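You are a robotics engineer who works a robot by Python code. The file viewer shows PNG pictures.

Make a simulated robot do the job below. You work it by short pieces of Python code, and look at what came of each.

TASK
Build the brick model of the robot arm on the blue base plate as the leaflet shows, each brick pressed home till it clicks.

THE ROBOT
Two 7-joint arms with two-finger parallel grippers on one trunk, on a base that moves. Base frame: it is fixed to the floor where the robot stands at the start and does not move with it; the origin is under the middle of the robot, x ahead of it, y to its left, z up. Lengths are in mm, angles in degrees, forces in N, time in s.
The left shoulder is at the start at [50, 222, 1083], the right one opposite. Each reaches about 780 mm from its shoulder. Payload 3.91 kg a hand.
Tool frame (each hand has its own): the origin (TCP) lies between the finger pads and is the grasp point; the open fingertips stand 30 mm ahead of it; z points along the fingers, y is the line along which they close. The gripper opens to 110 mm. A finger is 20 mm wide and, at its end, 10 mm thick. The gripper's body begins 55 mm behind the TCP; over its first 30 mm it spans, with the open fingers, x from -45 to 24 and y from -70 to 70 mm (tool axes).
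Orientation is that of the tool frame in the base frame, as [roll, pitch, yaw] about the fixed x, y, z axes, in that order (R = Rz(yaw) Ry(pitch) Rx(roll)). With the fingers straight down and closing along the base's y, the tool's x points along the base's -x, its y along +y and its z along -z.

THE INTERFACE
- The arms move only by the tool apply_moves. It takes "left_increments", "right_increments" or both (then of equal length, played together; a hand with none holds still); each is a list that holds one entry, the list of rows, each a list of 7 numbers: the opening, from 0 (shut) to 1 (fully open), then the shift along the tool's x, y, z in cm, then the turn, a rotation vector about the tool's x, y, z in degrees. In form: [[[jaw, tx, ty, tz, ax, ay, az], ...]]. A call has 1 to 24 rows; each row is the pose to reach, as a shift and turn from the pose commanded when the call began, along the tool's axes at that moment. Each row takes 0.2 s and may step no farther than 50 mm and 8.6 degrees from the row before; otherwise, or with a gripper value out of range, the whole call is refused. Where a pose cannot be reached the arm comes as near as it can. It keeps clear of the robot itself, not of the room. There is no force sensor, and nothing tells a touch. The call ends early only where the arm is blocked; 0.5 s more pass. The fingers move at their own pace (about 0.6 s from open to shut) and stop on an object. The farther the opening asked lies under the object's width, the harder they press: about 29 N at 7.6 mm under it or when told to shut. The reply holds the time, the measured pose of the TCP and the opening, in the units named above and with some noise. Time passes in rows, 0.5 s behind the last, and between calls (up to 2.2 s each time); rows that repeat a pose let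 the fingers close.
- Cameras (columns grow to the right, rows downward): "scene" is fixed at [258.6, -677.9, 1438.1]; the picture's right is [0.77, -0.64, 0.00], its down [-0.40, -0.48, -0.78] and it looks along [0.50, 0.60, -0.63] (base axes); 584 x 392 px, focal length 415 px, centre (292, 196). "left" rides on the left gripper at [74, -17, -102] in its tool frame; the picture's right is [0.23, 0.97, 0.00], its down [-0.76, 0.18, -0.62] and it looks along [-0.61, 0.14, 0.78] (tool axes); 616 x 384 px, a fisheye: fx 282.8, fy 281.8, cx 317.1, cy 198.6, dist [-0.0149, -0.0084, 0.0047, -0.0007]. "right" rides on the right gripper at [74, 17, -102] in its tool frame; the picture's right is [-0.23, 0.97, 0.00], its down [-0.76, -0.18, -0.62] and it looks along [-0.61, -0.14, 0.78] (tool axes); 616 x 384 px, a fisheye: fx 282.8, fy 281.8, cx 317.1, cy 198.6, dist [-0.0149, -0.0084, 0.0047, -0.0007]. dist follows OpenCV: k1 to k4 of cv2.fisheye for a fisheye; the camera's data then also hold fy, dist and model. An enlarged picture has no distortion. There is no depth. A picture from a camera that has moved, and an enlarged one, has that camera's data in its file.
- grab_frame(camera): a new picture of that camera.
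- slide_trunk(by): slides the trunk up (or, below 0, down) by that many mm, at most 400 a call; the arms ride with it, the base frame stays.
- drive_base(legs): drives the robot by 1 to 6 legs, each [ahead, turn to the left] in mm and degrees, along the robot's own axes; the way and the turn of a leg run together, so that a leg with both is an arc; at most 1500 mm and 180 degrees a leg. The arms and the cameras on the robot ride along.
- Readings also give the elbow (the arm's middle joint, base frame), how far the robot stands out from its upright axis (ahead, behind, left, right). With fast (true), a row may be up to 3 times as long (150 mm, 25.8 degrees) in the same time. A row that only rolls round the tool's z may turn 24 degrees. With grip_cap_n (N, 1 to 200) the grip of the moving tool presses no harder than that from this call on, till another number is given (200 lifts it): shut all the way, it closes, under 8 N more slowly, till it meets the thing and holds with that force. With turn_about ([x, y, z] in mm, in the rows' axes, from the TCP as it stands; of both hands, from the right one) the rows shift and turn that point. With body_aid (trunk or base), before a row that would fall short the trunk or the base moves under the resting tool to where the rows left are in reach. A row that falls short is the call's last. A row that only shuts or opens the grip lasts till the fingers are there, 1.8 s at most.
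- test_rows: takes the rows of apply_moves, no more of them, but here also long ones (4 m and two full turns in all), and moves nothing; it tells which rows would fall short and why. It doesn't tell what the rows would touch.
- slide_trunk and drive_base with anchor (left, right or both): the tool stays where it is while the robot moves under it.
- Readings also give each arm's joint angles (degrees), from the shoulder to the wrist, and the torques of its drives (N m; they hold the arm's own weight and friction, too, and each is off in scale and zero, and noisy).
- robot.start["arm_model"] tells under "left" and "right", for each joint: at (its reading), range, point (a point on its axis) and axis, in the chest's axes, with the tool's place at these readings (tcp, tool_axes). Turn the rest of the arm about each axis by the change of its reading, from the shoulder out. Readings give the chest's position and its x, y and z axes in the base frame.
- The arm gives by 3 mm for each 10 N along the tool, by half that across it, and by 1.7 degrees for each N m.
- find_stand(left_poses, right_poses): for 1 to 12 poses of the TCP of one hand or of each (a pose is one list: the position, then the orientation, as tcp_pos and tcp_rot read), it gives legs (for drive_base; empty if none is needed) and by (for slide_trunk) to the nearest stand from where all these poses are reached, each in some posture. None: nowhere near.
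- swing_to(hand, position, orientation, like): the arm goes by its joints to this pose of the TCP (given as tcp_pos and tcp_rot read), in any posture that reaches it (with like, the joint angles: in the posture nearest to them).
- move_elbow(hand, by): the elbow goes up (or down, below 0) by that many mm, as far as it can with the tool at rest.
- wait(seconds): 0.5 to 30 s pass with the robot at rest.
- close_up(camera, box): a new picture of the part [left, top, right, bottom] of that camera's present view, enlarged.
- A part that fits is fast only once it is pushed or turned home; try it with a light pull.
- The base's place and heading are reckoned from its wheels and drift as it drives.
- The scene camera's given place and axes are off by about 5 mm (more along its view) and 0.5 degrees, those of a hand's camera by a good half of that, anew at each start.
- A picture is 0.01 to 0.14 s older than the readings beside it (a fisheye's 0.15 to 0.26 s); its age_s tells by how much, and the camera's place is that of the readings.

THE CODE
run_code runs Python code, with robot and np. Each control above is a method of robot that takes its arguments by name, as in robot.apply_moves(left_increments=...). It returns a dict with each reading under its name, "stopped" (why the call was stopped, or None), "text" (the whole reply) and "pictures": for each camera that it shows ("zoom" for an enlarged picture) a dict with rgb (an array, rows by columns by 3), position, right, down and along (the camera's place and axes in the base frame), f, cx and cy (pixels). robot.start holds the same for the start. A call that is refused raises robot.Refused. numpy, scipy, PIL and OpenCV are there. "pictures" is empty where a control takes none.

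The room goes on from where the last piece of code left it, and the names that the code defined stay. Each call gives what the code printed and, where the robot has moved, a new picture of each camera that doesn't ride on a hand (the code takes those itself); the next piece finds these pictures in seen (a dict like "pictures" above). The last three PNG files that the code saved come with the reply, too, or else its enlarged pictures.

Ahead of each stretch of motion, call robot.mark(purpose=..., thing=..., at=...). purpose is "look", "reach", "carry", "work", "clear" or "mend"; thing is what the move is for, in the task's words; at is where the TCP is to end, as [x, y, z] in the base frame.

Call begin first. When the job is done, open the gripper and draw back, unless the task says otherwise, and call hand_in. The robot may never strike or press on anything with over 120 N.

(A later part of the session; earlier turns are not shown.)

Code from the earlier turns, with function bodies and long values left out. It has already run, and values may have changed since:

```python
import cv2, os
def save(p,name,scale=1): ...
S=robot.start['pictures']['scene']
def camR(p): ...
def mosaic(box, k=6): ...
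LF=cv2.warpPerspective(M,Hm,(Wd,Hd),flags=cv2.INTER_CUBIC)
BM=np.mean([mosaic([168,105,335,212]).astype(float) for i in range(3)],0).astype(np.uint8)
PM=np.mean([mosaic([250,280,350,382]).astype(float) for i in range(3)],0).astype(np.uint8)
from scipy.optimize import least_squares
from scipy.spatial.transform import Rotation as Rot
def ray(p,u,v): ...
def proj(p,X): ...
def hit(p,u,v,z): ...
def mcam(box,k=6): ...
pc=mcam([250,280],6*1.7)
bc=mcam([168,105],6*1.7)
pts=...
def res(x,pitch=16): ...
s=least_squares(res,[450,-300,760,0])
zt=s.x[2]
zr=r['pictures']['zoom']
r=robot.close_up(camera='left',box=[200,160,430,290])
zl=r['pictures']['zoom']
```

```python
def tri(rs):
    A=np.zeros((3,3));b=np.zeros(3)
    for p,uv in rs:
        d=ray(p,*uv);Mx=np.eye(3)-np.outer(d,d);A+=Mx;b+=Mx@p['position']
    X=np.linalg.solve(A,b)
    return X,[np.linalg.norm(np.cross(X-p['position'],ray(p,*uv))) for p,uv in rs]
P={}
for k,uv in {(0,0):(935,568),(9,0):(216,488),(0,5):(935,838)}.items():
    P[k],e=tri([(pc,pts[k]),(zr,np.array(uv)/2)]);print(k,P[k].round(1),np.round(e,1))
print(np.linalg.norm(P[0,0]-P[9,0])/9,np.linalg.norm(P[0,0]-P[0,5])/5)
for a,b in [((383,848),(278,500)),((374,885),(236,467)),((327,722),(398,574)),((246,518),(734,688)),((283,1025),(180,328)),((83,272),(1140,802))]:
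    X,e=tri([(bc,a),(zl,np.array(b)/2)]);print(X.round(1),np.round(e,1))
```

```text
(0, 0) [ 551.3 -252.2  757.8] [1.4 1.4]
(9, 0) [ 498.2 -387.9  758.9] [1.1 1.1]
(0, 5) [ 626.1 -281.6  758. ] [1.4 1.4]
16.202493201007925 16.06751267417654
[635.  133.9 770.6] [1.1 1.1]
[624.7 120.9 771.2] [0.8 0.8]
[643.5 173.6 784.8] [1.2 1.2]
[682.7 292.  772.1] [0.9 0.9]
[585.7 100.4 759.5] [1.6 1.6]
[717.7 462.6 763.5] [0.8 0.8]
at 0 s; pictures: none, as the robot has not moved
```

```python
import time,itertools
HB,HP,HS=19.2,6.4,3.5
# name:(nx,ny,h,[studs in px]) long axis = local x
RAW={
'WP':(2,2,HP,[(124,259),(176,251),(130,286),(184,277)]),
'GA':(2,2,HB,[(296,193),(348,185),(306,216),(358,208)]),
'SL':(2,1,HB,[(495,188),(546,180)]),
'KP2':(2,2,HP,[(663,172),(713,165),(671,195),(721,188)]),
'K4':(4,2,HB,[(932,197),(983,196),(1034,195),(1086,194),(931,221),(983,220),(1035,219),(1087,218)]),
'B2':(2,2,HB,[(331,281),(384,272),(341,306),(395,297)]),
'GB':(2,2,HB,[(511,253),(562,242),(526,277),(577,266)]),
'WA':(4,2,HB,[(698,220),(749,213),(710,244),(761,237),(722,269),(773,262),(734,295),(786,287)]),
'R':(2,2,HB,[(562,335),(616,328),(570,362),(625,354)]),
'B3A':(3,2,HB,[(772,357),(825,349),(786,384),(839,376),(799,411),(853,403)]),
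'GC':(2,2,HB,[(969,324),(1023,323),(971,351),(1025,349)]),
'BR':(4,2,HB,[(1141,277),(1192,271),(1154,302),(1206,296),(1168,328),(1220,322),(1181,355),(1234,349)]),
'T':(4,2,HP,[(248,488),(305,485),(361,481),(417,477),(245,518),(303,515),(360,511),(417,507)]),
'K2':(2,2,HB,[(447,537),(398,558),(479,560),(430,581)]),
'O':(2,2,HB,[(776,519),(829,507),(795,548),(849,536)]),
'G4':(4,2,HB,[(1080,482),(1135,475),(1190,467),(1244,460),(1093,512),(1148,504),(1204,497),(1259,489)]),
'WB':(4,2,HB,[(609,706),(660,684),(710,662),(760,640),(643,734),(694,711),(745,689),(795,667)]),
'B3B':(3,2,HB,[(986,624),(1030,646),(1075,667),(945,651),(990,673),(1034,694)]),
'B1':(2,1,HB,[(327,722),(379,699)]),
'KP1':(2,2,HP,[(383,848),(445,847),(374,885),(438,884)])}
def Rz(a): return Rot.from_euler('z',a,degrees=True).as_matrix()
def studs(nx,ny): return np.array([((i-(nx-1)/2)*16,(j-(ny-1)/2)*16,0) for i in range(nx) for j in range(ny)])
ZM=762.
BK={}
for n,(nx,ny,h,uv) in RAW.items():
    X=np.array([hit(bc,*q,ZM+h+HS) for q in uv]);c=X.mean(0);st=studs(nx,ny)
    def cost(a):
        Y=st@Rz(a).T+c;return np.linalg.norm(Y[:,None]-X[None],axis=2).min(1)
    aa=np.arange(-90,90,.25) if nx!=ny else np.arange(-65,25,.25)
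    a=aa[np.argmin([(cost(a)**2).sum() for a in aa])]
    BK[n]=dict(nx=nx,ny=ny,h=h,c=np.array([c[0],c[1],ZM]),yaw=a)
    print(n,c[:2].round(1),a,cost(a).max().round(2), 'n,t',(Rz(20.4)@c)[:2].round())
b=BK['SL'];b['ny']=2;b['c']=b['c']+Rz(b['yaw'])@np.array([0,8,0])
def plan(names,extra=[],fn='a.png'):
    k=2.2;im=np.full((950,950,3),230,np.uint8)
    def px(p): q=Rz(20.4)@np.array([p[0],p[1],0]);return (int((710-q[1])*k),int((910-q[0])*k))
    for n in names:
        b=BK[n];co=np.array([[1,1,0],[1,-1,0],[-1,-1,0],[-1,1,0]])*[b['nx']*8,b['ny']*8,0]@Rz(b['yaw']).T+b['c']
        cv2.polylines(im,[np.array([px(p) for p in co])],True,(0,0,0),2);cv2.putText(im,n,tuple(np.array(px(b['c']))+[-18,5]),0,.55,(200,0,0),2)
    for poly in extra: cv2.polylines(im,[np.array([px(p) for p in poly])],True,(0,0,255),1)
    save(im,fn)
plan(BK)
```

```text
WP [729.2 435.3] -20.75 0.79 n,t [532. 662.]
GA [782.3 417.2] -20.0 0.37 n,t [588. 664.]
SL [834.7 387.6] -21.0 0.11 n,t [647. 654.]
KP2 [889.9 375.5] -23.75 0.26 n,t [703. 662.]
K4 [944.4 277.4] -37.25 0.49 n,t [788. 589.]
B2 [763.1 362.2] -19.5 0.29 n,t [589. 606.]
GB [815.1 342.4] -15.25 0.18 n,t [645. 605.]
WA [864. 307.] 68.75 0.53 n,t [703. 589.]
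R [799.4 289.9] -23.75 0.27 n,t [648. 550.]
B3A [838.2 232. ] 69.0 0.47 n,t [705. 510.]
GC [894.7 217.1] -35.5 0.62 n,t [763. 515.]
BR [947.3 192.1] 65.75 0.74 n,t [821. 510.]
T [706.1 284.7] -32.5 0.4 n,t [563. 513.]
K2 [704.6 220.2] 2.25 0.44 n,t [584. 452.]
O [793.2 167.4] -16.0 0.32 n,t [685. 433.]
G4 [883.5 120.6] -25.25 0.28 n,t [786. 421.]
WB [727. 123.] -0.25 0.24 n,t [639. 369.]
B3B [797.5  81.1] -78.5 0.36 n,t [719. 354.]
B1 [650.1 172.5] 1.25 0.1 n,t [549. 388.]
KP1 [634.5 120.3] -38.25 0.34 n,t [553. 334.]
at 0 s; pictures: a.png
```

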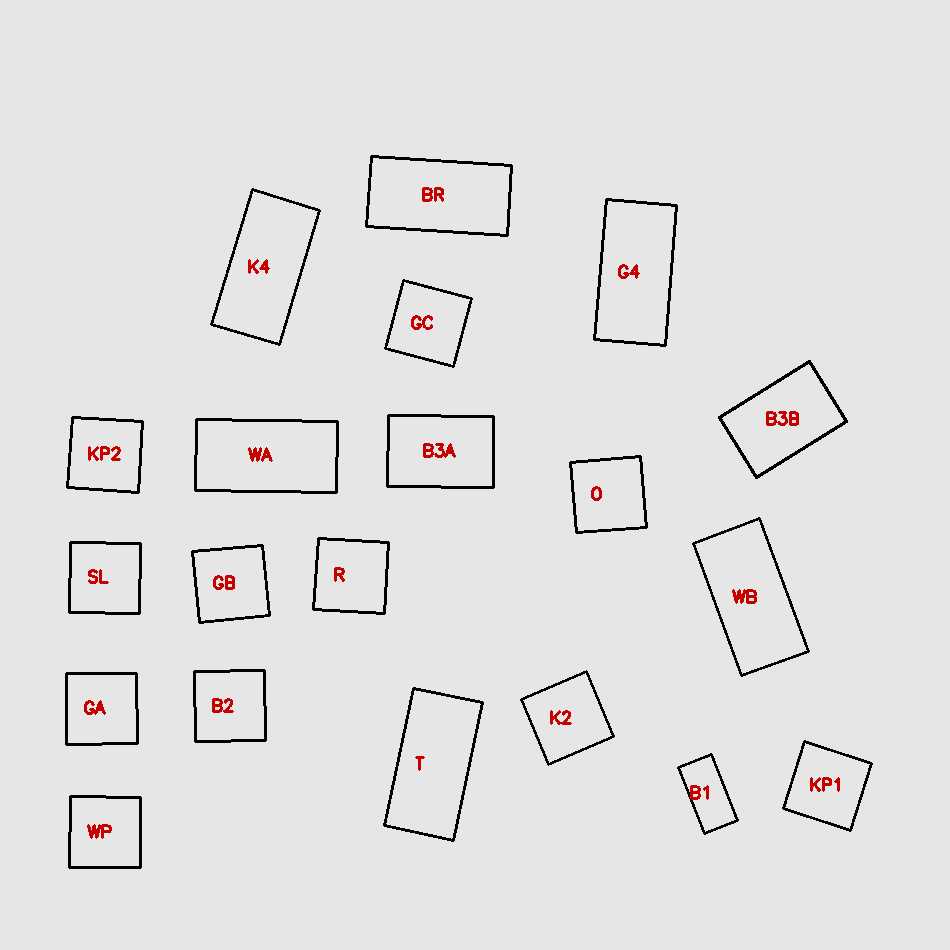

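```python
save(mosaic([0,200,240,392],3),'a.png',1.3)
def rpy(yaw): return [180,0,180+yaw]
poses=[[947,192,800]+rpy(-24),[944,277,800]+rpy(50),[890,375,800]+rpy(-20),[729,435,800]+rpy(-20),[560,-337,790]+rpy(-20),[560,-337,950]+rpy(-20),[560,-337,790]+rpy(70),[545,-375,950]+rpy(70)]
r=robot.find_stand(left_poses=poses);print(r['text'])
r=robot.find_stand(right_poses=poses);print(r['text'])
```

```text
legs: [[300.0, 0.0], [0.0, -60.0]]
by: -100.0
legs: [[0.0, 31.0], [437.3, 0.0], [0.0, -1.0]]
by: -100.0
at 0 s; pictures: scene, a.png
```

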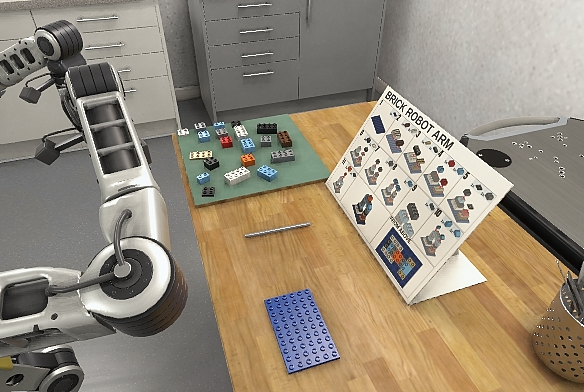

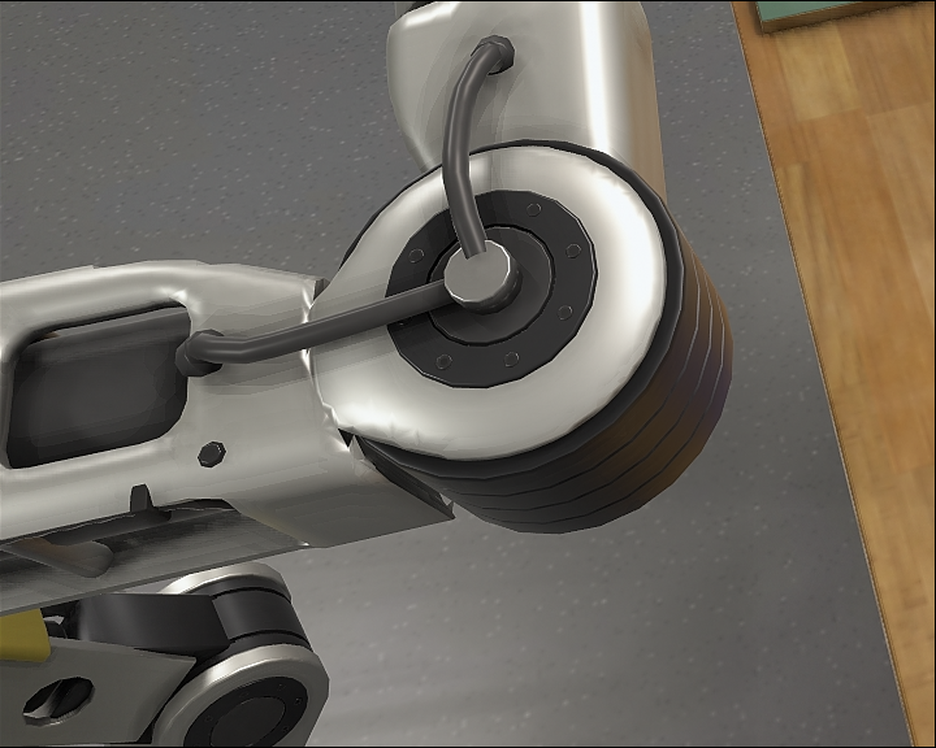

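```python
AM=robot.start['arm_model']
def fk(side,q,full=False):
    m=AM[side];R=np.eye(3);t=np.zeros(3);P=[];Ax=[]
    for i in range(7):
        a=np.array(m['axis'][i]);a=a/np.linalg.norm(a);p=np.array(m['point'][i])
        P.append(R@p+t);Ax.append(R@a)
        Ri=cv2.Rodrigues(a*np.radians(q[i]-m['at'][i]))[0]
        t=R@(p-Ri@p)+t;R=R@Ri
    X=R@np.array(m['tcp'])+t;Rt=R@np.array(m['tool_axes']).T
    return (X,Rt,np.array(P),np.array(Ax)) if full else (X,Rt)
def Rtool(psi): return Rot.from_euler('xyz',[180,0,180+psi],degrees=True).as_matrix()
def ik(side,X,Rt,q0,it=150,kn=0.15):
    q=np.array(q0,float);rg=np.array(AM[side]['range']);mid=rg.mean(1);hw=(rg[:,1]-rg[:,0])/2
    for _ in range(it):
        x,R,P,Ax=fk(side,q,True)
        e=np.r_[(X-x)/300,cv2.Rodrigues(Rt@R.T)[0].ravel()]
        J=np.r_[np.cross(Ax,x-P).T/300,Ax.T]
        Jp=J.T@np.linalg.inv(J@J.T+1e-4*np.eye(6))
        u=(q-mid)/hw
        dq=Jp@e+(np.eye(7)-Jp@J)@(-kn*(u**7+0.1*u))
        dq*=min(1,0.25/np.abs(dq).max());q=np.clip(q+np.degrees(dq),rg[:,0],rg[:,1])
    x,R=fk(side,q)
    return q,np.linalg.norm(X-x)+300*np.linalg.norm(cv2.Rodrigues(Rt@R.T)[0]),np.minimum(q-rg[:,0],rg[:,1]-q).min()
PICKPSI={'WA':-21.25,'WB':-90.25,'BR':-24.25,'K4':-37.25,'T':-122.5,'B2':-19.5,'R':-23.75,'GC':-35.5,'KP1':-38.25,'WP':-20.75,'K2':-87.75,'GB':-15.25,'GA':-20,'B3A':-111,'B3B':-78.5,'G4':-25.25,'B1':-88.75,'SL':69,'KP2':-23.75,'O':-16}
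TG=[(n,BK[n]['c']+[0,0,32],PICKPSI[n]) for n in['BR','K4','KP2','WP','SL','T','B3A','KP1']]+[('p0',np.array([545,-375,790.]),-111.3),('p1',np.array([545,-375,950.]),-111.3),('p2',np.array([574,-300,790.]),-111.3),('mid',np.array([700,0,930.]),-70)]
def evalstand(x,y,h,zc,v=False):
    out=[]
    for n,X,psi in TG:
        Xc=Rz(-h)@(X-[x,y,zc]);q,e,m=ik('left',Xc,Rtool(psi-h),[60,40,-60,70,80,-90,0],it=60)
        w=Xc+[0,0,190]-np.array([50,222.2,0]);out.append((n,round(np.linalg.norm(w)),round(e,1),round(m)))
        if v: print(out[-1],q.round(),fk('left',q,True)[2][3].round())
    return out
for st in [(300,0,-45,1083),(330,0,-35,1083),(300,0,-60,1083),(320,20,-45,1083),(330,0,-45,1083)]:
    sh=Rz(st[2])@[50,222,0]+[st[0],st[1],0]
    print(st,'n,t',(Rz(20.4)@[st[0],st[1],0])[:2].round(),'sh',(Rz(20.4)@sh)[:2].round());print(evalstand(*st))
evalstand(320,20,-45,1083,True);
```

```text
(300, 0, -45, 1083) n,t [281. 105.] sh [419. 286.]
[('BR', 471, np.float64(0.0), 46), ('K4', 488, np.float64(0.0), 47), ('KP2', 482, np.float64(0.0), 36), ('WP', 405, np.float64(0.0), 12), ('SL', 451, np.float64(0.0), 28), ('T', 286, np.float64(0.0), 15), ('B3A', 376, np.float64(0.0), 34), ('KP1', 173, np.float64(129.0), 0), ('p0', 510, np.float64(0.0), 18), ('p1', 503, np.float64(0.0), 19), ('p2', 442, np.float64(0.0), 28), ('mid', 243, np.float64(0.0), 5)]
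(330, 0, -35, 1083) n,t [309. 115.] sh [414. 317.]
[('BR', 461, np.float64(0.0), 34), ('K4', 473, np.float64(0.0), 42), ('KP2', 461, np.float64(0.0), 43), ('WP', 378, np.float64(0.0), 19), ('SL', 428, np.float64(0.0), 34), ('T', 265, np.float64(0.0), 10), ('B3A', 363, np.float64(0.0), 32), ('KP1', 172, np.float64(124.2), 0), ('p0', 540, np.float64(0.0), 1), ('p1', 533, np.float64(0.0), 1), ('p2', 471, np.float64(0.0), 19), ('mid', 256, np.float64(0.0), 8)]
(300, 0, -60, 1083) n,t [281. 105.] sh [461. 244.]
[('BR', 458, np.float64(0.0), 34), ('K4', 486, np.float64(0.0), 29), ('KP2', 493, np.float64(0.0), 17), ('WP', 436, np.float64(5.1), 0), ('SL', 468, np.float64(0.0), 10), ('T', 304, np.float64(0.0), 5), ('B3A', 374, np.float64(0.0), 17), ('KP1', 162, np.float64(174.6), 0), ('p0', 455, np.float64(0.0), 28), ('p1', 447, np.float64(0.0), 23), ('p2', 386, np.float64(0.0), 28), ('mid', 198, np.float64(48.9), 0)]
(320, 20, -45, 1083) n,t [293. 130.] sh [431. 311.]
[('BR', 449, np.float64(0.0), 47), ('K4', 463, np.float64(0.0), 45), ('KP2', 455, np.float64(0.0), 33), ('WP', 378, np.float64(0.0), 11), ('SL', 424, np.float64(0.0), 25), ('T', 260, np.float64(0.0), 9), ('B3A', 352, np.float64(0.0), 30), ('KP1', 159, np.float64(171.4), 0), ('p0', 528, np.float64(0.0), 12), ('p1', 521, np.float64(0.0), 13), ('p2', 458, np.float64(0.0), 28), ('mid', 238, np.float64(0.0), 4)]
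(330, 0, -45, 1083) n,t [309. 115.] sh [447. 296.]
[('BR', 442, np.float64(0.0), 49), ('K4', 460, np.float64(0.0), 42), ('KP2', 457, np.float64(0.0), 31), ('WP', 388, np.float64(0.0), 9), ('SL', 429, np.float64(0.0), 23), ('T', 265, np.float64(0.0), 10), ('B3A', 349, np.float64(0.0), 29), ('KP1', 150, np.float64(207.6), 0), ('p0', 508, np.float64(0.0), 15), ('p1', 501, np.float64(0.0), 16), ('p2', 437, np.float64(0.0), 28), ('mid', 218, np.float64(1.5), 0)]
('BR', 449, np.float64(0.0), 47) [ 30.  94. -53.  88.  94. -68.  15.] [ 58. 520.  10.]
('K4', 463, np.float64(0.0), 45) [ 34. 102. -67.  84. 106. -60. -13.] [ 31. 517.  42.]
('KP2', 455, np.float64(0.0), 33) [ 48. 114. -91.  86. 113. -53. -15.] [-27. 502.  69.]
('WP', 378, np.float64(0.0), 11) [  48.  136. -111.  108.  116.  -35.  -25.] [-105.  441.  131.]
('SL', 424, np.float64(0.0), 25) [ 47. 122. -97.  95. 115. -46.  76.] [-54. 485.  96.]
('T', 260, np.float64(0.0), 9) [ 16. 132. -88. 135.  80. -18. -66.] [ -1. 457. 176.]
('B3A', 352, np.float64(0.0), 30) [ 34. 114. -73. 114.  96. -49. -65.] [ -2. 502.  89.]
('KP1', 159, np.float64(171.4), 0) [ 20. 107. -67. 144.  51. -59.  73.] [ 33. 512.  68.]
('p0', 528, np.float64(0.0), 12) [ 73. -11. -86.  60.  72. -88.   4.] [325. 145. -85.]
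('p1', 521, np.float64(0.0), 13) [ 97. -10. -89.  63.  96. -93.   7.] [337. 149.  38.]
('p2', 458, np.float64(0.0), 28) [ 74.   6. -90.  85.  74. -87.  14.] [337. 233. -82.]
('mid', 238, np.float64(0.0), 4) [ 80.  75. -69. 140.  97. -99.  40.] [146. 504. -10.]
at 0 s; pictures: none, as the robot has not moved
```

```python
TG=[(n,BK[n]['c']+[0,0,32],PICKPSI[n]) for n in['BR','K4','KP2','WP','KP1','B1']]+[(n+'h',BK[n]['c']+[0,0,100],PICKPSI[n]) for n in['WP','KP1','B1']]+[('p0',np.array([543,-381,790.]),-111.3),('p1',np.array([543,-381,950.]),-111.3),('mid',np.array([700,0,930.]),-70)]
resu=[]
t0=time.time()
for sn in (320,350,380):
  for st_ in (210,240,270):
    for h in (-20,-32,-44):
      for zc in (1083,1150):
        sh=Rz(-20.4)@[sn,st_,0];c=sh-Rz(h)@[50,222,0]
        o=evalstand(c[0],c[1],h,zc)
        ds=[a[1] for a in o];mm=min(o,key=lambda a:a[3]-a[2])
        resu.append((mm[3]-mm[2],mm[0],sn,st_,h,zc,c[:2].round(),min(ds),max(ds)))
resu.sort(key=lambda a:-a[0])
for a in resu[:14]: print(a)
print(time.time()-t0)
```

```text
(np.float64(5.0), 'KP1h', 320, 270, -32, 1083, array([234., -20.]), 243, 575)
(np.float64(5.0), 'KP1h', 320, 270, -44, 1083, array([204.,  17.]), 243, 575)
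(np.float64(5.0), 'KP1h', 350, 240, -32, 1150, array([252., -59.]), 244, 584)
(np.float64(5.0), 'KP1h', 350, 240, -44, 1150, array([222., -22.]), 244, 584)
(np.float64(4.199999999999999), 'K4', 320, 270, -44, 1150, array([204.,  17.]), 260, 591)
(np.float64(4.0), 'KP1h', 350, 210, -32, 1083, array([241., -87.]), 240, 588)
(np.float64(3.0), 'KP1h', 350, 270, -32, 1150, array([262., -31.]), 234, 567)
(np.float64(3.0), 'KP1h', 350, 270, -44, 1150, array([232.,   6.]), 234, 567)
(np.float64(3.0), 'KP1h', 380, 210, -20, 1150, array([ 306., -127.]), 234, 581)
(np.float64(3.0), 'KP1h', 380, 210, -32, 1150, array([269., -97.]), 234, 581)
(np.float64(3.0), 'KP1h', 380, 210, -44, 1150, array([239., -61.]), 234, 581)
(np.float64(2.6), 'K4', 350, 210, -44, 1083, array([211., -50.]), 240, 588)
(np.float64(1.1999999999999993), 'K4', 320, 240, -32, 1083, array([224., -48.]), 253, 592)
(np.float64(1.1), 'K4', 350, 210, -20, 1083, array([ 278., -117.]), 240, 588)
30.791001796722412
at 0 s; pictures: none, as the robot has not moved
```

```python
TG=[(n,BK[n]['c']+[0,0,34],PICKPSI[n]) for n in BK]+[(n+'h',BK[n]['c']+[0,0,80],PICKPSI[n]) for n in['WP','KP1','B1']]+[('p0',np.array([543,-381,790.]),-111.3),('p1',np.array([543,-381,950.]),-111.3),('p2',np.array([574,-300,790.]),-111.3),('mid',np.array([720,0,930.]),-70)]
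evalstand(246,-30,-35,1143,True)
def Rpitched(psi,phi): return Rtool(psi)@Rot.from_euler('y',-phi,degrees=True).as_matrix()
print(Rpitched(0,45)[:,2])
for az in (35,45,55):
  for phi in (35,45):
    X=np.array([560,-337,920.])-Rz(az-20.4)@[240,0,0]
    Xc=Rz(35)@(X-[246,-30,1143]);q,e,m=ik('right',Xc,Rz(35)@Rpitched(az-20.4,phi),AM['right']['at'],it=200)
    el=Rz(-35)@fk('right',q,True)[2][3]+[246,-30,1143]
    print(az,phi,X.round(),q.round(),round(e,1),round(m),'elbow n,t,z',(Rz(20.4)@el).round())
for i in range(5):
    r=robot.grab_frame(camera='left');print(r['left_tcp_pos'],r['left_tcp_rot'],r['left_grip_width'],r['left_joint angles'],r['pictures']['left']['position'],r['robot x, y, heading'])
```

```text
('WP', 470, np.float64(0.0), 38) [  46.  109. -101.   81.  120.  -42.  -28.] [ -7. 511.  50.]
('GA', 496, np.float64(0.0), 43) [ 37. 101. -87.  72. 121. -47. -26.] [ 28. 518.  31.]
('SL', 527, np.float64(0.0), 49) [ 21.  92. -62.  60. 115. -56.  65.] [ 62. 520.  -4.]
('KP2', 561, np.float64(0.0), 40) [ 27.  77. -43.  42.  93. -71. -29.] [100. 509. -66.]
('K4', 574, np.float64(0.0), 30) [ 48.  61. -43.  32.  73. -78. -37.] [177. 475. -94.]
('B2', 451, np.float64(0.0), 43) [ 31. 104. -81.  87. 111. -43. -10.] [ 24. 515.  49.]
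('GB', 483, np.float64(0.0), 51) [ 25.  96. -67.  77. 108. -52.  -4.] [ 51. 520.  17.]
('WA', 510, np.float64(0.0), 51) [ 24.  85. -51.  67.  96. -64.  -8.] [ 79. 517. -32.]
('R', 448, np.float64(0.0), 50) [ 24.  97. -64.  88. 100. -51.   1.] [ 50. 520.  21.]
('B3A', 465, np.float64(0.0), 51) [ 29.  86. -56.  83.  89. -64. -80.] [ 79. 518. -29.]
('GC', 514, np.float64(0.0), 41) [ 36.  72. -49.  66.  81. -74. -12.] [122. 501. -76.]
('BR', 560, np.float64(0.0), 35) [ 50.  58. -47.  43.  71. -80. -10.] [ 190.  466. -100.]
('T', 368, np.float64(0.0), 34) [ 24. 109. -77. 110.  92. -37. -85.] [ 22. 510.  73.]
('K2', 344, np.float64(0.0), 28) [ 22. 104. -67. 116.  81. -44. -33.] [ 38. 516.  51.]
('O', 412, np.float64(0.0), 45) [ 27.  85. -54.  99.  81. -65.  33.] [ 79. 518. -31.]
('G4', 495, np.float64(0.0), 37) [ 43.  65. -53.  73.  75. -78.  13.] [154. 486. -93.]
('WB', 350, np.float64(0.0), 29) [ 28.  86. -59. 115.  73. -64. -24.] [ 77. 518. -27.]
('B3B', 416, np.float64(0.0), 40) [ 39.  72. -58.  98.  73. -75. -20.] [127. 500. -77.]
('B1', 287, np.float64(0.0), 15) [ 19. 102. -66. 129.  66. -48. -14.] [ 44. 517.  42.]
('KP1', 270, np.float64(0.0), 11) [ 20.  92. -61. 133.  61. -60.  46.] [ 61. 520.  -3.]
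('WPh', 457, np.float64(0.0), 32) [ 50. 115. -97.  86. 115. -50. -25.] [-34. 500.  67.]
('KP1h', 247, np.float64(0.0), 6) [ 25.  98. -58. 138.  69. -62.  44.] [ 48. 519.  29.]
('B1h', 265, np.float64(0.0), 10) [ 25. 109. -64. 134.  75. -51. -18.] [ 25. 510.  75.]
('p0', 545, np.float64(0.0), 9) [ 64. -14. -83.  51.  62. -84. -12.] [ 307.  133. -123.]
('p1', 520, np.float64(0.0), 13) [ 88. -10. -88.  63.  88. -91.  -4.] [340. 152.  -8.]
('p2', 481, np.float64(0.0), 29) [ 64.   6. -87.  78.  65. -85.  -4.] [ 318.  234. -130.]
('mid', 330, np.float64(0.0), 22) [ 68.  70. -70. 119.  84. -93.  13.] [163. 496. -37.]
[ 7.07106781e-01 -1.86204319e-32 -7.07106781e-01]
35 35 [ 328. -397.  920.] [  -7.  125.  -32.  144. -136.    5. -143.] 37.8 0 elbow n,t,z [ 206. -421. 1302.]
35 45 [ 328. -397.  920.] [   7.  117.  -50.  144. -142.   -0. -148.] 15.4 0 elbow n,t,z [ 162. -433. 1263.]
45 35 [ 342. -437.  920.] [  85.  100. -102.  134.  -82.   47. -172.] 217.3 0 elbow n,t,z [ 127. -448. 1142.]
45 45 [ 342. -437.  920.] [ 136.  118. -144.  132.  -83.   59. -172.] 269.7 0 elbow n,t,z [  91. -411. 1040.]
55 35 [ 362. -473.  920.] [  71.   92.  -85.  121.  -69.   52. -172.] 314.7 0 elbow n,t,z [ 167. -461. 1142.]
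55 45 [ 362. -473.  920.] [ 133.   99. -147.  118.  -63.   53. -172.] 370.2 0 elbow n,t,z [ 145. -453. 1107.]
Traceback (most recent call last):
  File "code12", line 13, in <module>
    r=robot.grab_frame(camera='left');print(r['left_tcp_pos'],r['left_tcp_rot'],r['left_grip_width'],r['left_joint angles'],r['pictures']['left']['position'],r['robot x, y, heading'])
                                            ~^^^^^^^^^^^^^^^^
KeyError: 'left_tcp_pos'
at 0 s; pictures: none, as the robot has not moved
```

```python
for i in range(4):
    r=robot.grab_frame(camera='left');print(list(r.keys()),r['pictures']['left']['position'],r['pictures']['left']['along'])
from scipy.optimize import minimize
C0=np.array([246,-30,1143.]);H0=-35
def segd(p,a,b):
    d=b-a;t=np.clip((p-a)@d/(d@d),0,1);return np.linalg.norm(p-a-t*d)
sights=[np.array(x,float) for x in[(490,-395,755),(545,-245,755),(560,-337,900),(635,120,765),(729,435,765)]]
def parkinfo(q):
    X,R,P,_=fk('right',q,True);W=lambda p:Rz(H0)@p+C0
    X=W(X);R=Rz(H0)@R;el=W(P[3]);wr=W(P[5]);cam=X+R@[74,17,-102]
    d=R.T@(np.array([560,-337,820.])-cam);dist=np.linalg.norm(d);ang=np.degrees(np.arccos(d@np.array([-0.36,-0.1,0.927])/dist/1.0))
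    pts_=[el,(el+wr)/2,wr,(wr+X)/2]
    sd=min(segd(p,S['position'],s) for p in pts_ for s in sights)
    return X,R,el,wr,cam,dist,ang,sd
q0=np.array(AM['right']['at']);rg=np.array(AM['right']['range'])
def cost(q):
    X,R,el,wr,cam,dist,ang,sd=parkinfo(q);h=lambda v:max(0,v)**2
    return ((q-q0)**2).sum()/100+h(ang-8)+h(dist-380)/10+h(cam[2]-980)/10+h(120-sd)/3+h(250-np.hypot(*(X[:2]-[560,-337])))/3+h(860-X[2])+h(280-np.hypot(*(wr-C0)[:2]))/3+h(230-np.hypot(*(X-C0)[:2]))/3+h(300-np.hypot(*(el-C0)[:2]))/3
rs=np.random.RandomState(0);sol=[]
for k in range(14):
    s=minimize(cost,np.clip(q0+rs.randn(7)*50*(k>0),rg[:,0]+8,rg[:,1]-8),bounds=list(zip(rg[:,0]+8,rg[:,1]-8)),method='L-BFGS-B',options=dict(maxiter=150,eps=1e-3))
    sol.append((s.fun,s.x))
sol.sort(key=lambda a:a[0])
for f,q in sol[:7]:
    X,R,el,wr,cam,dist,ang,sd=parkinfo(q);N=Rz(20.4)
    print(round(f),q.round(),'tcp',(N@X).round(),'el',(N@el).round(),'wr',(N@wr).round(),'cam',(N@cam).round(),round(dist),round(ang),round(sd),'z',(N@R[:,2]).round(2),'x',(N@R[:,0]).round(2))
```

```text
['stopped', 'text', 'taken', 'pictures'] [ 351.3  177.6 1092.6] [ 0.6059  0.1413 -0.7829]
['stopped', 'text', 'taken', 'pictures'] [ 351.3  177.6 1092.6] [ 0.6059  0.1413 -0.7829]
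['stopped', 'text', 'taken', 'pictures'] [ 351.3  177.6 1092.6] [ 0.6059  0.1413 -0.7829]
['stopped', 'text', 'taken', 'pictures'] [ 351.3  177.6 1092.6] [ 0.6059  0.1413 -0.7829]
82 [ 50.  50. -55.  47. -39.  97. -88.] tcp [ 619. -369.  891.] el [ 335. -423. 1022.] wr [ 584. -548.  945.] cam [ 643. -455.  982.] 372 9 164 z [ 0.18  0.94 -0.28] x [0.38 0.2  0.91]
82 [ 50.  50. -54.  47. -39.  97. -88.] tcp [ 619. -369.  891.] el [ 335. -423. 1022.] wr [ 584. -548.  945.] cam [ 643. -455.  982.] 372 9 164 z [ 0.18  0.94 -0.28] x [0.37 0.2  0.91]
82 [ 50.  50. -54.  47. -39.  97. -88.] tcp [ 619. -369.  891.] el [ 336. -423. 1022.] wr [ 584. -548.  945.] cam [ 643. -455.  982.] 372 9 164 z [ 0.18  0.94 -0.28] x [0.38 0.2  0.91]
82 [ 50.  50. -54.  47. -39.  97. -88.] tcp [ 619. -369.  891.] el [ 336. -423. 1022.] wr [ 584. -548.  945.] cam [ 643. -455.  982.] 372 9 164 z [ 0.18  0.94 -0.28] x [0.38 0.2  0.91]
82 [ 50.  50. -54.  47. -39.  97. -89.] tcp [ 618. -369.  891.] el [ 335. -422. 1021.] wr [ 583. -548.  943.] cam [ 641. -455.  982.] 372 9 164 z [ 0.18  0.94 -0.28] x [0.36 0.2  0.91]
83 [ 51.  51. -56.  48. -38.  96. -85.] tcp [ 620. -369.  892.] el [ 334. -425. 1025.] wr [ 584. -547.  948.] cam [ 647. -456.  981.] 372 9 163 z [ 0.19  0.94 -0.29] x [0.43 0.19 0.88]
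217 [ 104.  115. -127.  136.  -66.   43. -164.] tcp [ 441. -264.  922.] el [  63. -412. 1105.] wr [ 342. -377. 1038.] cam [ 332. -274.  986.] 384 12 164 z [ 0.52  0.6  -0.61] x [-0.82  0.56 -0.15]
at 0 s; pictures: none, as the robot has not moved
```

```python
robot.mark(purpose='reach',thing='bricks on the mat and the base plate',at=[690,-146,1049])
r=robot.slide_trunk(by=60);print(r['text'])
r=robot.drive_base(legs=[[178,0],[68,-40]]);print(r['text']);LAST=r
```

```text
time_s: 1.3
left_tcp_pos: [423.8, 193.6, 1049.7]
left_tcp_rot: [180.0, 0.1, 180.0]
left_grip_width: 110.1
left_joint angles: [82.4, 43.3, -61.2, 105.3, 90.8, -114.2, 60.8]
left_joint torques: [9.51, -0.98, 7.94, 1.81, 0.04, -0.27, -0.19]
left_elbow: [278.9, 413.0, 1121.8]
right_tcp_pos: [390.1, -105.6, 1069.8]
right_tcp_rot: [180.0, -0.1, 180.0]
right_grip_width: 110.1
right_joint angles: [92.0, 31.9, -69.4, 107.6, -81.4, 110.1, -102.5]
right_joint torques: [17.47, -0.47, 6.22, -0.38, 0.22, 0.04, -0.03]
right_elbow: [312.4, -362.9, 1158.7]
trunk travel left (down, up): [-385.0, 97.0]
robot x, y, heading: [1.6, -2.3, -0.1]
stands out: [470.0, 293.0, 485.0, 430.0]
chest position: [-0.5, -0.2, 1141.6]
chest axes: [[1.0, 0.0, -0.0001], [0.0, 1.0, 0.0], [0.0001, 0.0, 1.0]]
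time_s: 4.9
left_tcp_pos: [679.4, -156.0, 1050.8]
left_tcp_rot: [-179.9, 0.0, 138.7]
left_grip_width: 110.1
left_joint angles: [82.5, 43.2, -61.1, 105.3, 90.9, -114.3, 60.9]
left_joint torques: [9.24, 0.13, 7.69, 2.14, -0.05, -0.17, -0.21]
left_elbow: [713.1, 107.3, 1121.5]
right_tcp_pos: [455.7, -357.8, 1070.3]
right_tcp_rot: [-180.0, 0.0, 138.7]
right_grip_width: 110.1
right_joint angles: [92.0, 32.0, -69.4, 107.7, -81.4, 110.1, -102.5]
right_joint torques: [16.99, -0.21, 5.87, -0.16, 0.08, -0.06, -0.06]
right_elbow: [228.1, -502.5, 1157.0]
trunk travel left (down, up): [-384.0, 99.0]
robot x, y, heading: [234.3, -17.3, -41.2]
stands out: [470.0, 293.0, 484.0, 430.0]
chest position: [233.0, -23.0, 1141.8]
chest axes: [[0.7513, -0.66, 0.0001], [0.66, 0.7513, 0.0001], [-0.0002, 0.0, 1.0]]
at 5 s; pictures: scene
```

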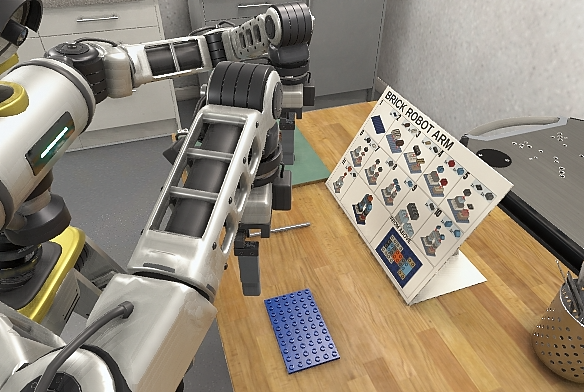

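```python
from scipy.spatial.transform import Slerp
from scipy.interpolate import CubicSpline, PchipInterpolator
C0=np.array([233.,-23,1142.]);H0=-41.3
def Rrpy(a): return Rot.from_euler('xyz',a,degrees=True).as_matrix()
def reading(r,s): return np.array(r[s+'_tcp_pos']),Rrpy(r[s+'_tcp_rot'])
CMD={s:[reading(LAST,s)[0],Rtool(-41.3)] for s in('left','right')}
JAW={'left':1.0,'right':1.0}
def torows(s,poses):
    X0,R0=CMD[s];return [[float(j)]+list(map(float,R0.T@(X-X0)/10))+list(map(float,Rot.from_matrix(R0.T@R).as_rotvec(degrees=True))) for X,R,j in poses]
def cost2(q):
    X,R,el,wr,cam,dist,ang,sd=parkinfo(q);d=Rz(20.4)@(np.array([560,-337,820.])-cam);az=np.degrees(np.arctan2(d[1],d[0]))
    return cost(q)+(az-58)**2/10+max(0,cam[2]-950)**2/30
s=minimize(cost2,sol[0][1],bounds=list(zip(rg[:,0]+10,rg[:,1]-10)),method='L-BFGS-B',options=dict(maxiter=300,eps=1e-3));qp=s.x
X,R,el,wr,cam,dist,ang,sd=parkinfo(qp);N=Rz(20.4)
print(qp.round(),'tcp',(N@X).round(),'el',(N@el).round(),'wr',(N@wr).round(),'cam',(N@cam).round(),round(dist),round(ang),round(sd),'z',(N@R[:,2]).round(2),'x',(N@R[:,0]).round(2))
def ease(n):
    u=np.arange(1,n+1)/n
    # trapezoid-like smooth profile
    g=np.linspace(0,1,401);v=np.minimum(1,np.minimum(g,1-g)/0.25);v=np.sin(v*np.pi/2);c=np.cumsum(v);c=(c-c[0])/(c[-1]-c[0]);return np.interp(u,g,c)
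q0r=np.array(LAST['right_joint angles'])
n=22;pr=[]
Xs,Rs=CMD['right'];sl=Slerp([0,1],Rot.from_matrix([Rs,R]))
for u in ease(n):
    x,Rr=fk('right',q0r+(qp-q0r)*u);x=Rz(H0)@x+C0;pr.append((x,Rz(H0)@Rr,1.0))
rows=torows('right',pr);print(np.array([N@p[0] for p in pr]).round()[::3])
print(max(np.degrees(np.linalg.norm(cv2.Rodrigues(a[1].T@b[1])[0])) for a,b in zip(pr,pr[1:])))
print(robot.test_rows(right_increments=[rows])['text'])
```

```text
[  36.   49.  -44.   58.  -36.   94. -131.] tcp [ 539. -348.  869.] el [ 240. -414.  983.] wr [ 488. -530.  892.] cam [ 500. -433.  955.] 369 9 164 z [ 0.27  0.96 -0.12] x [-0.36  0.21  0.91]
[[ 553. -178. 1068.]
 [ 555. -183. 1049.]
 [ 559. -195. 1022.]
 [ 563. -215.  993.]
 [ 565. -243.  961.]
 [ 560. -282.  924.]
 [ 548. -327.  886.]
 [ 539. -348.  869.]]
6.1389767547188105
every row is in reach
at 5 s; pictures: scene
```

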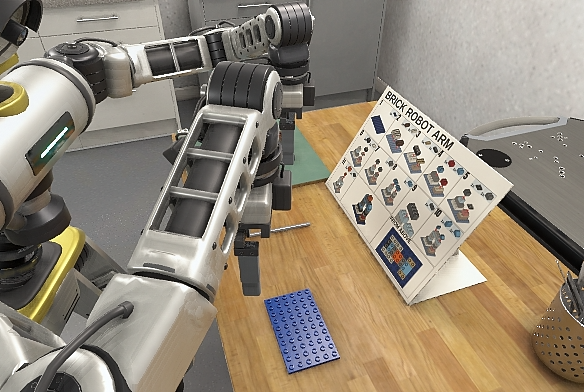

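```python
FT=[robot.close_up(camera='left',box=b)['pictures']['zoom'] for b in([150,105,250,205],[385,150,485,250])]
def path(s,way,n=None,jaw=None,vmax=46,wmax=7.9,nmin=3):
    """way: list of (X,R); smooth curve (clamped B-spline like, corners cut) from CMD; jaw: func of u or value"""
    X0,R0=CMD[s];P=np.array([X0]+[w for w in way[:-1]]+[way[-1][0]]);R1=way[-1][1]
    from scipy.interpolate import BSpline
    k=min(2,len(P)-1);kn=np.r_[np.zeros(k),np.linspace(0,1,len(P)-k+1),np.ones(k)]
    g=np.linspace(0,1,800);Cv=BSpline(kn,P,k)(g);L=np.r_[0,np.cumsum(np.linalg.norm(np.diff(Cv,axis=0),axis=1))]
    return Cv,L,R0,R1
def rotz_between(R0,R1):
    return Rot.from_matrix(R1@R0.T).as_rotvec()
def mkposes(s,way,jaw,n=None,r0=0.0,r1=1.0,rv=None):
    Cv,L,R0,R1=path(s,way)
    if rv is None: rv=rotz_between(R0,R1)
    for nn in ([n] if n else range(2,60)):
        us=ease(nn);Xs=np.array([[np.interp(u*L[-1],L,Cv[:,k]) for k in range(3)] for u in us])
        w=np.clip((us-r0)/(r1-r0),0,1)
        st=np.linalg.norm(np.diff(np.r_[[CMD[s][0]],Xs],axis=0),axis=1).max();sr=np.diff(np.r_[0,w]).max()*np.degrees(np.linalg.norm(rv))
        if st<=49 and sr<=8.4: break
    return [(X,Rot.from_rotvec(rv*ww).as_matrix()@R0,jaw(u) if callable(jaw) else jaw) for X,ww,u in zip(Xs,w,us)]
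LOG=[]
def run(poses,s='left',other=None,**kw):
    global LAST
    for k in range(0,len(poses),24):
        ps=poses[k:k+24];args={s+'_increments':[torows(s,ps)]}
        if other: args['right_increments']=[torows('right',other[k:k+24])]
        r=robot.apply_moves(**args,**kw);LAST=r
        CMD[s]=[np.array(ps[-1][0]),ps[-1][1]];JAW[s]=ps[-1][2]
        if other: CMD['right']=[other[k:k+24][-1][0],other[k:k+24][-1][1]]
        X,R=reading(r,s);LOG.append((CMD[s][0].copy(),CMD[s][1].copy(),r))
        print('t',r['time_s'],'cmd',CMD[s][0].round(1),'read-cmd',(X-CMD[s][0]).round(1),Rot.from_matrix(R@CMD[s][1].T).as_rotvec(degrees=True).round(2),'w',r[s+'_grip_width'],'q',np.round(r[s+'_joint angles']),'chest z',r['chest position'][2],'STOP' if r['stopped'] else '',r['stopped'] or '')
        if r['stopped']: print(r['text']);raise RuntimeError('stopped')
    return r
b=BK['WB'];tg=b['c']+[0,0,32+55]
pl=mkposes('left',[np.array([730,60,1020.]),(tg,Rtool(-90.25))],lambda u:1-(1-80/110)*min(1,u*1.5),n=22)
print(robot.test_rows(left_increments=[torows('left',pl)])['text'])
robot.mark(purpose='reach',thing='white 2x4 brick (right hand goes aside)',at=list(map(float,tg)))
r=run(pl,other=pr);print(r['text'])
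save(robot.grab_frame(camera='left')['pictures']['left'],'a.png',1.5);save(robot.grab_frame(camera='right')['pictures']['right'],'b.png',1.5)
save(np.hstack([f['rgb'] for f in FT]),'c.png',1.3)
```

```text
every row is in reach
t 9.6 cmd [727. 123. 849.] read-cmd [ 0.6 -1.1 -1.5] [0.   0.1  0.15] w 80.1 q [ 66.  99. -91. 120.  81. -67. -26.] chest z 1141.0  
time_s: 9.6
left_tcp_pos: [727.6, 121.9, 847.5]
left_tcp_rot: [-179.9, 0.0, 89.9]
left_grip_width: 80.1
left_joint angles: [66.1, 99.2, -90.6, 120.3, 80.7, -67.3, -25.9]
left_joint torques: [2.9, 4.68, 7.16, 2.56, -0.15, -0.24, -0.16]
left_elbow: [595.7, 351.5, 1152.7]
right_tcp_pos: [385.3, -514.6, 868.5]
right_tcp_rot: [106.8, -64.9, 128.7]
right_grip_width: 110.1
right_joint angles: [44.1, 52.8, -62.3, 58.3, -24.8, 90.1, -136.9]
right_joint torques: [14.21, 4.15, 5.55, 1.35, 1.38, 0.46, -0.1]
right_elbow: [80.1, -484.5, 1010.1]
left joints allow a turn about the tool's z of: [140.0, -190.0]
right joints allow a turn about the tool's z of: [330.0, -40.0]
trunk travel left (down, up): [-384.0, 99.0]
robot x, y, heading: [234.4, -17.3, -41.2]
stands out: [512.0, 293.0, 576.0, 516.0]
chest position: [233.1, -21.6, 1141.0]
chest axes: [[0.751, -0.6603, 0.0001], [0.6603, 0.751, 0.0], [-0.0001, 0.0, 1.0]]
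at 10 s; pictures: scene, a.png, b.png, c.png
```

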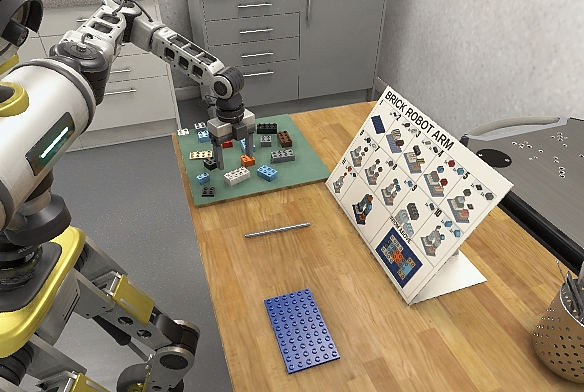

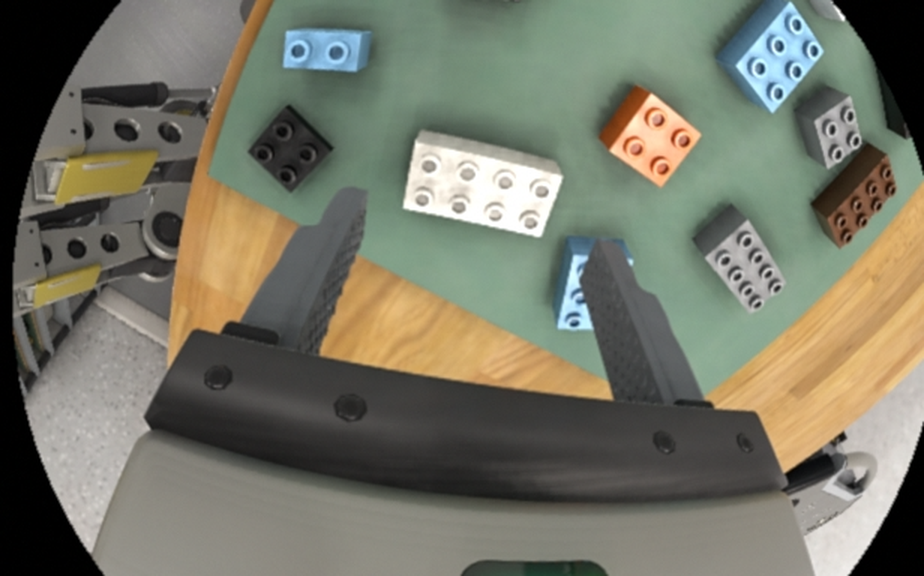

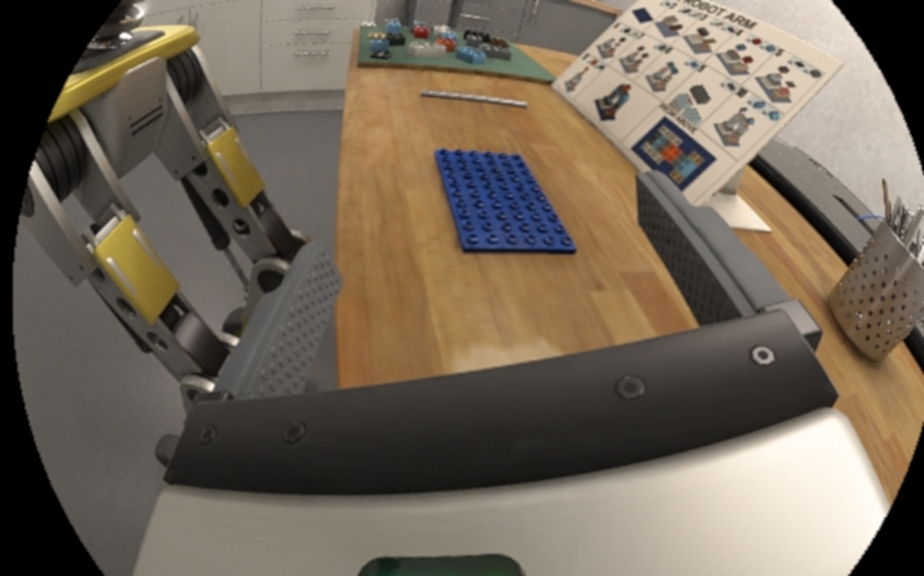

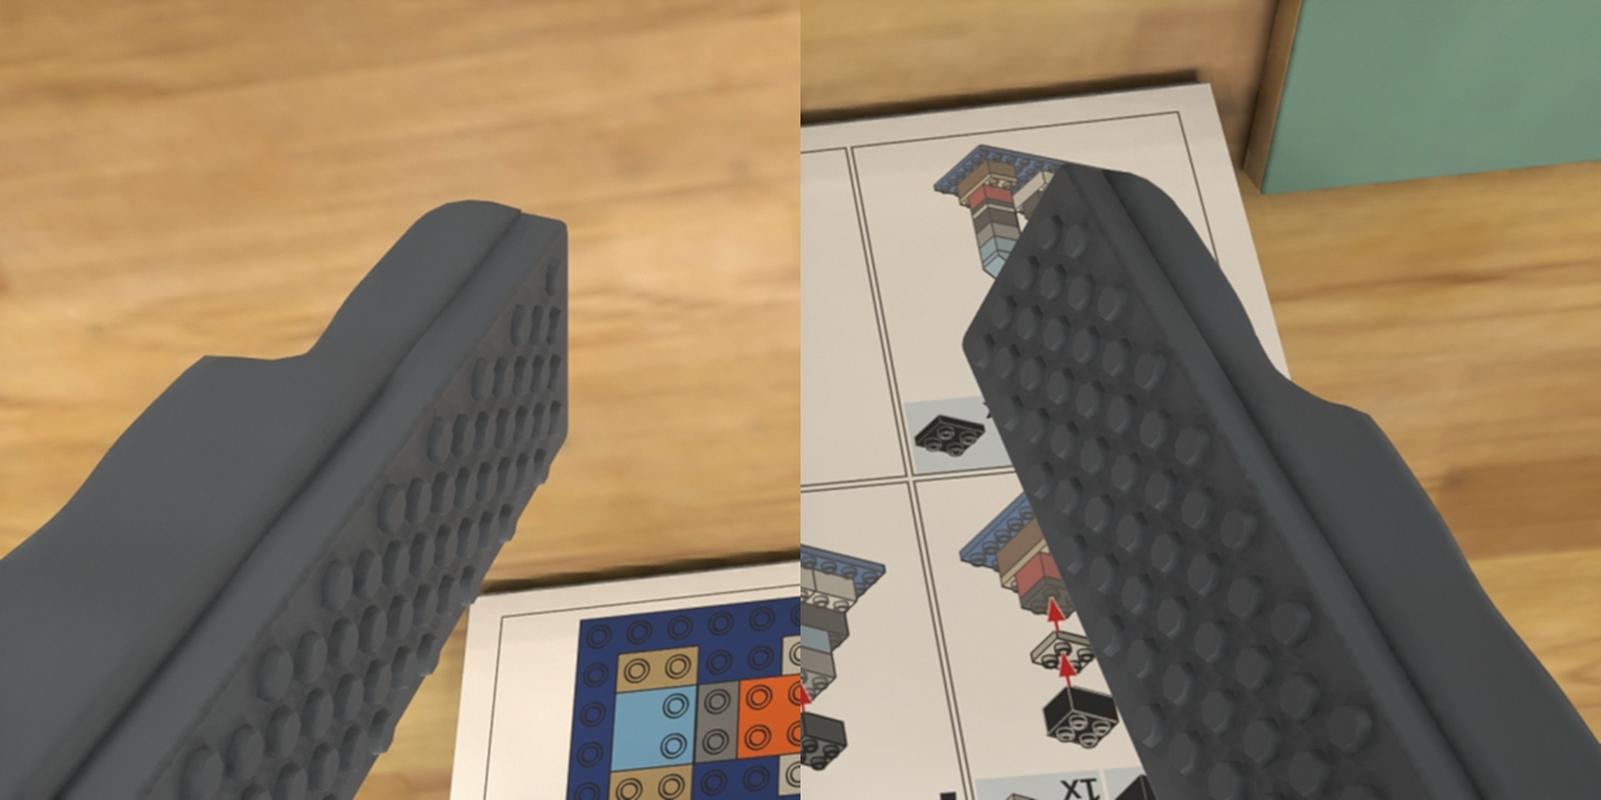

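```python
def view(cam,X,k=6,pad=0.02,base=None):
    """stitched pinhole picture covering the points X (base frame)"""
    p=base or robot.grab_frame(camera=cam)['pictures'][cam]
    R=camR(p);c=(np.atleast_2d(X)-p['position'])@R.T;xy=c[:,:2]/c[:,2:]
    lo=xy.min(0)-pad;hi=xy.max(0)+pad;F=p['f']*k
    Hh,Ww=p['rgb'].shape[:2]
    bw,bh=(584/k,392/k) if cam=='scene' else (616/k,616/k)
    tw=np.array([bw,bh])/p['f']*0.9
    nn=np.maximum(1,np.ceil((hi-lo)/tw)).astype(int)
    W,H=((hi-lo)*F).astype(int);U,V=np.meshgrid(lo[0]+np.arange(W)/F,lo[1]+np.arange(H)/F)
    acc=np.zeros((H,W,3),np.float32);wt=np.zeros((H,W),np.float32)
    for a in range(nn[0]):
        for b in range(nn[1]):
            m=lo+(hi-lo)*(np.array([a,b])+.5)/nn
            u,v=proj(p,p['position']+R.T@np.r_[m,1]*100)[0]
            u=np.clip(u,bw/2,Ww-bw/2);v=np.clip(v,bh/2,Hh-bh/2)
            z=robot.close_up(camera=cam,box=[float(u-bw/2),float(v-bh/2),float(u+bw/2),float(v+bh/2)])['pictures']['zoom']
            Q=camR(z)@R.T;D=Q[2,0]*U+Q[2,1]*V+Q[2,2]
            mu=((Q[0,0]*U+Q[0,1]*V+Q[0,2])/D*z['f']+z['cx']).astype(np.float32);mv=((Q[1,0]*U+Q[1,1]*V+Q[1,2])/D*z['f']+z['cy']).astype(np.float32)
            h,w=z['rgb'].shape[:2];ww=np.clip(np.minimum(np.minimum(mu-1,w-2-mu),np.minimum(mv-1,h-2-mv)),0,10)
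            acc+=cv2.remap(z['rgb'],mu,mv,cv2.INTER_CUBIC)*ww[...,None];wt+=ww
    q={kk:np.array(p[kk]) for kk in('position','right','down','along')}
    q.update(f=F,cx=-lo[0]*F,cy=-lo[1]*F,rgb=np.clip(acc/np.maximum(wt,1e-6)[...,None],0,255).astype(np.uint8),valid=wt>0,cam=cam)
    return q
def corners(b,m=0):
    co=np.array(list(itertools.product([-1,1],[-1,1],[0,1])),float)*[b['nx']*8+m,b['ny']*8+m,b['h']+HS]
    return co@Rz(b['yaw']).T+b['c']
v1=view('left',corners(BK['WB'],4));print(v1['rgb'].shape);save(v1,'a.png',1.3)
v2=view('left',corners(BK['O'],4));save(v2,'b.png',2)
PL=dict(nx=10,ny=6,h=HP,c=np.array([559.5,-336.8,750.]),yaw=-111.3)
v3=view('right',corners(PL,4));save(v3,'c.png',1.5)
```

```text
(638, 831, 3)
at 10 s; pictures: a.png, b.png, c.png
```

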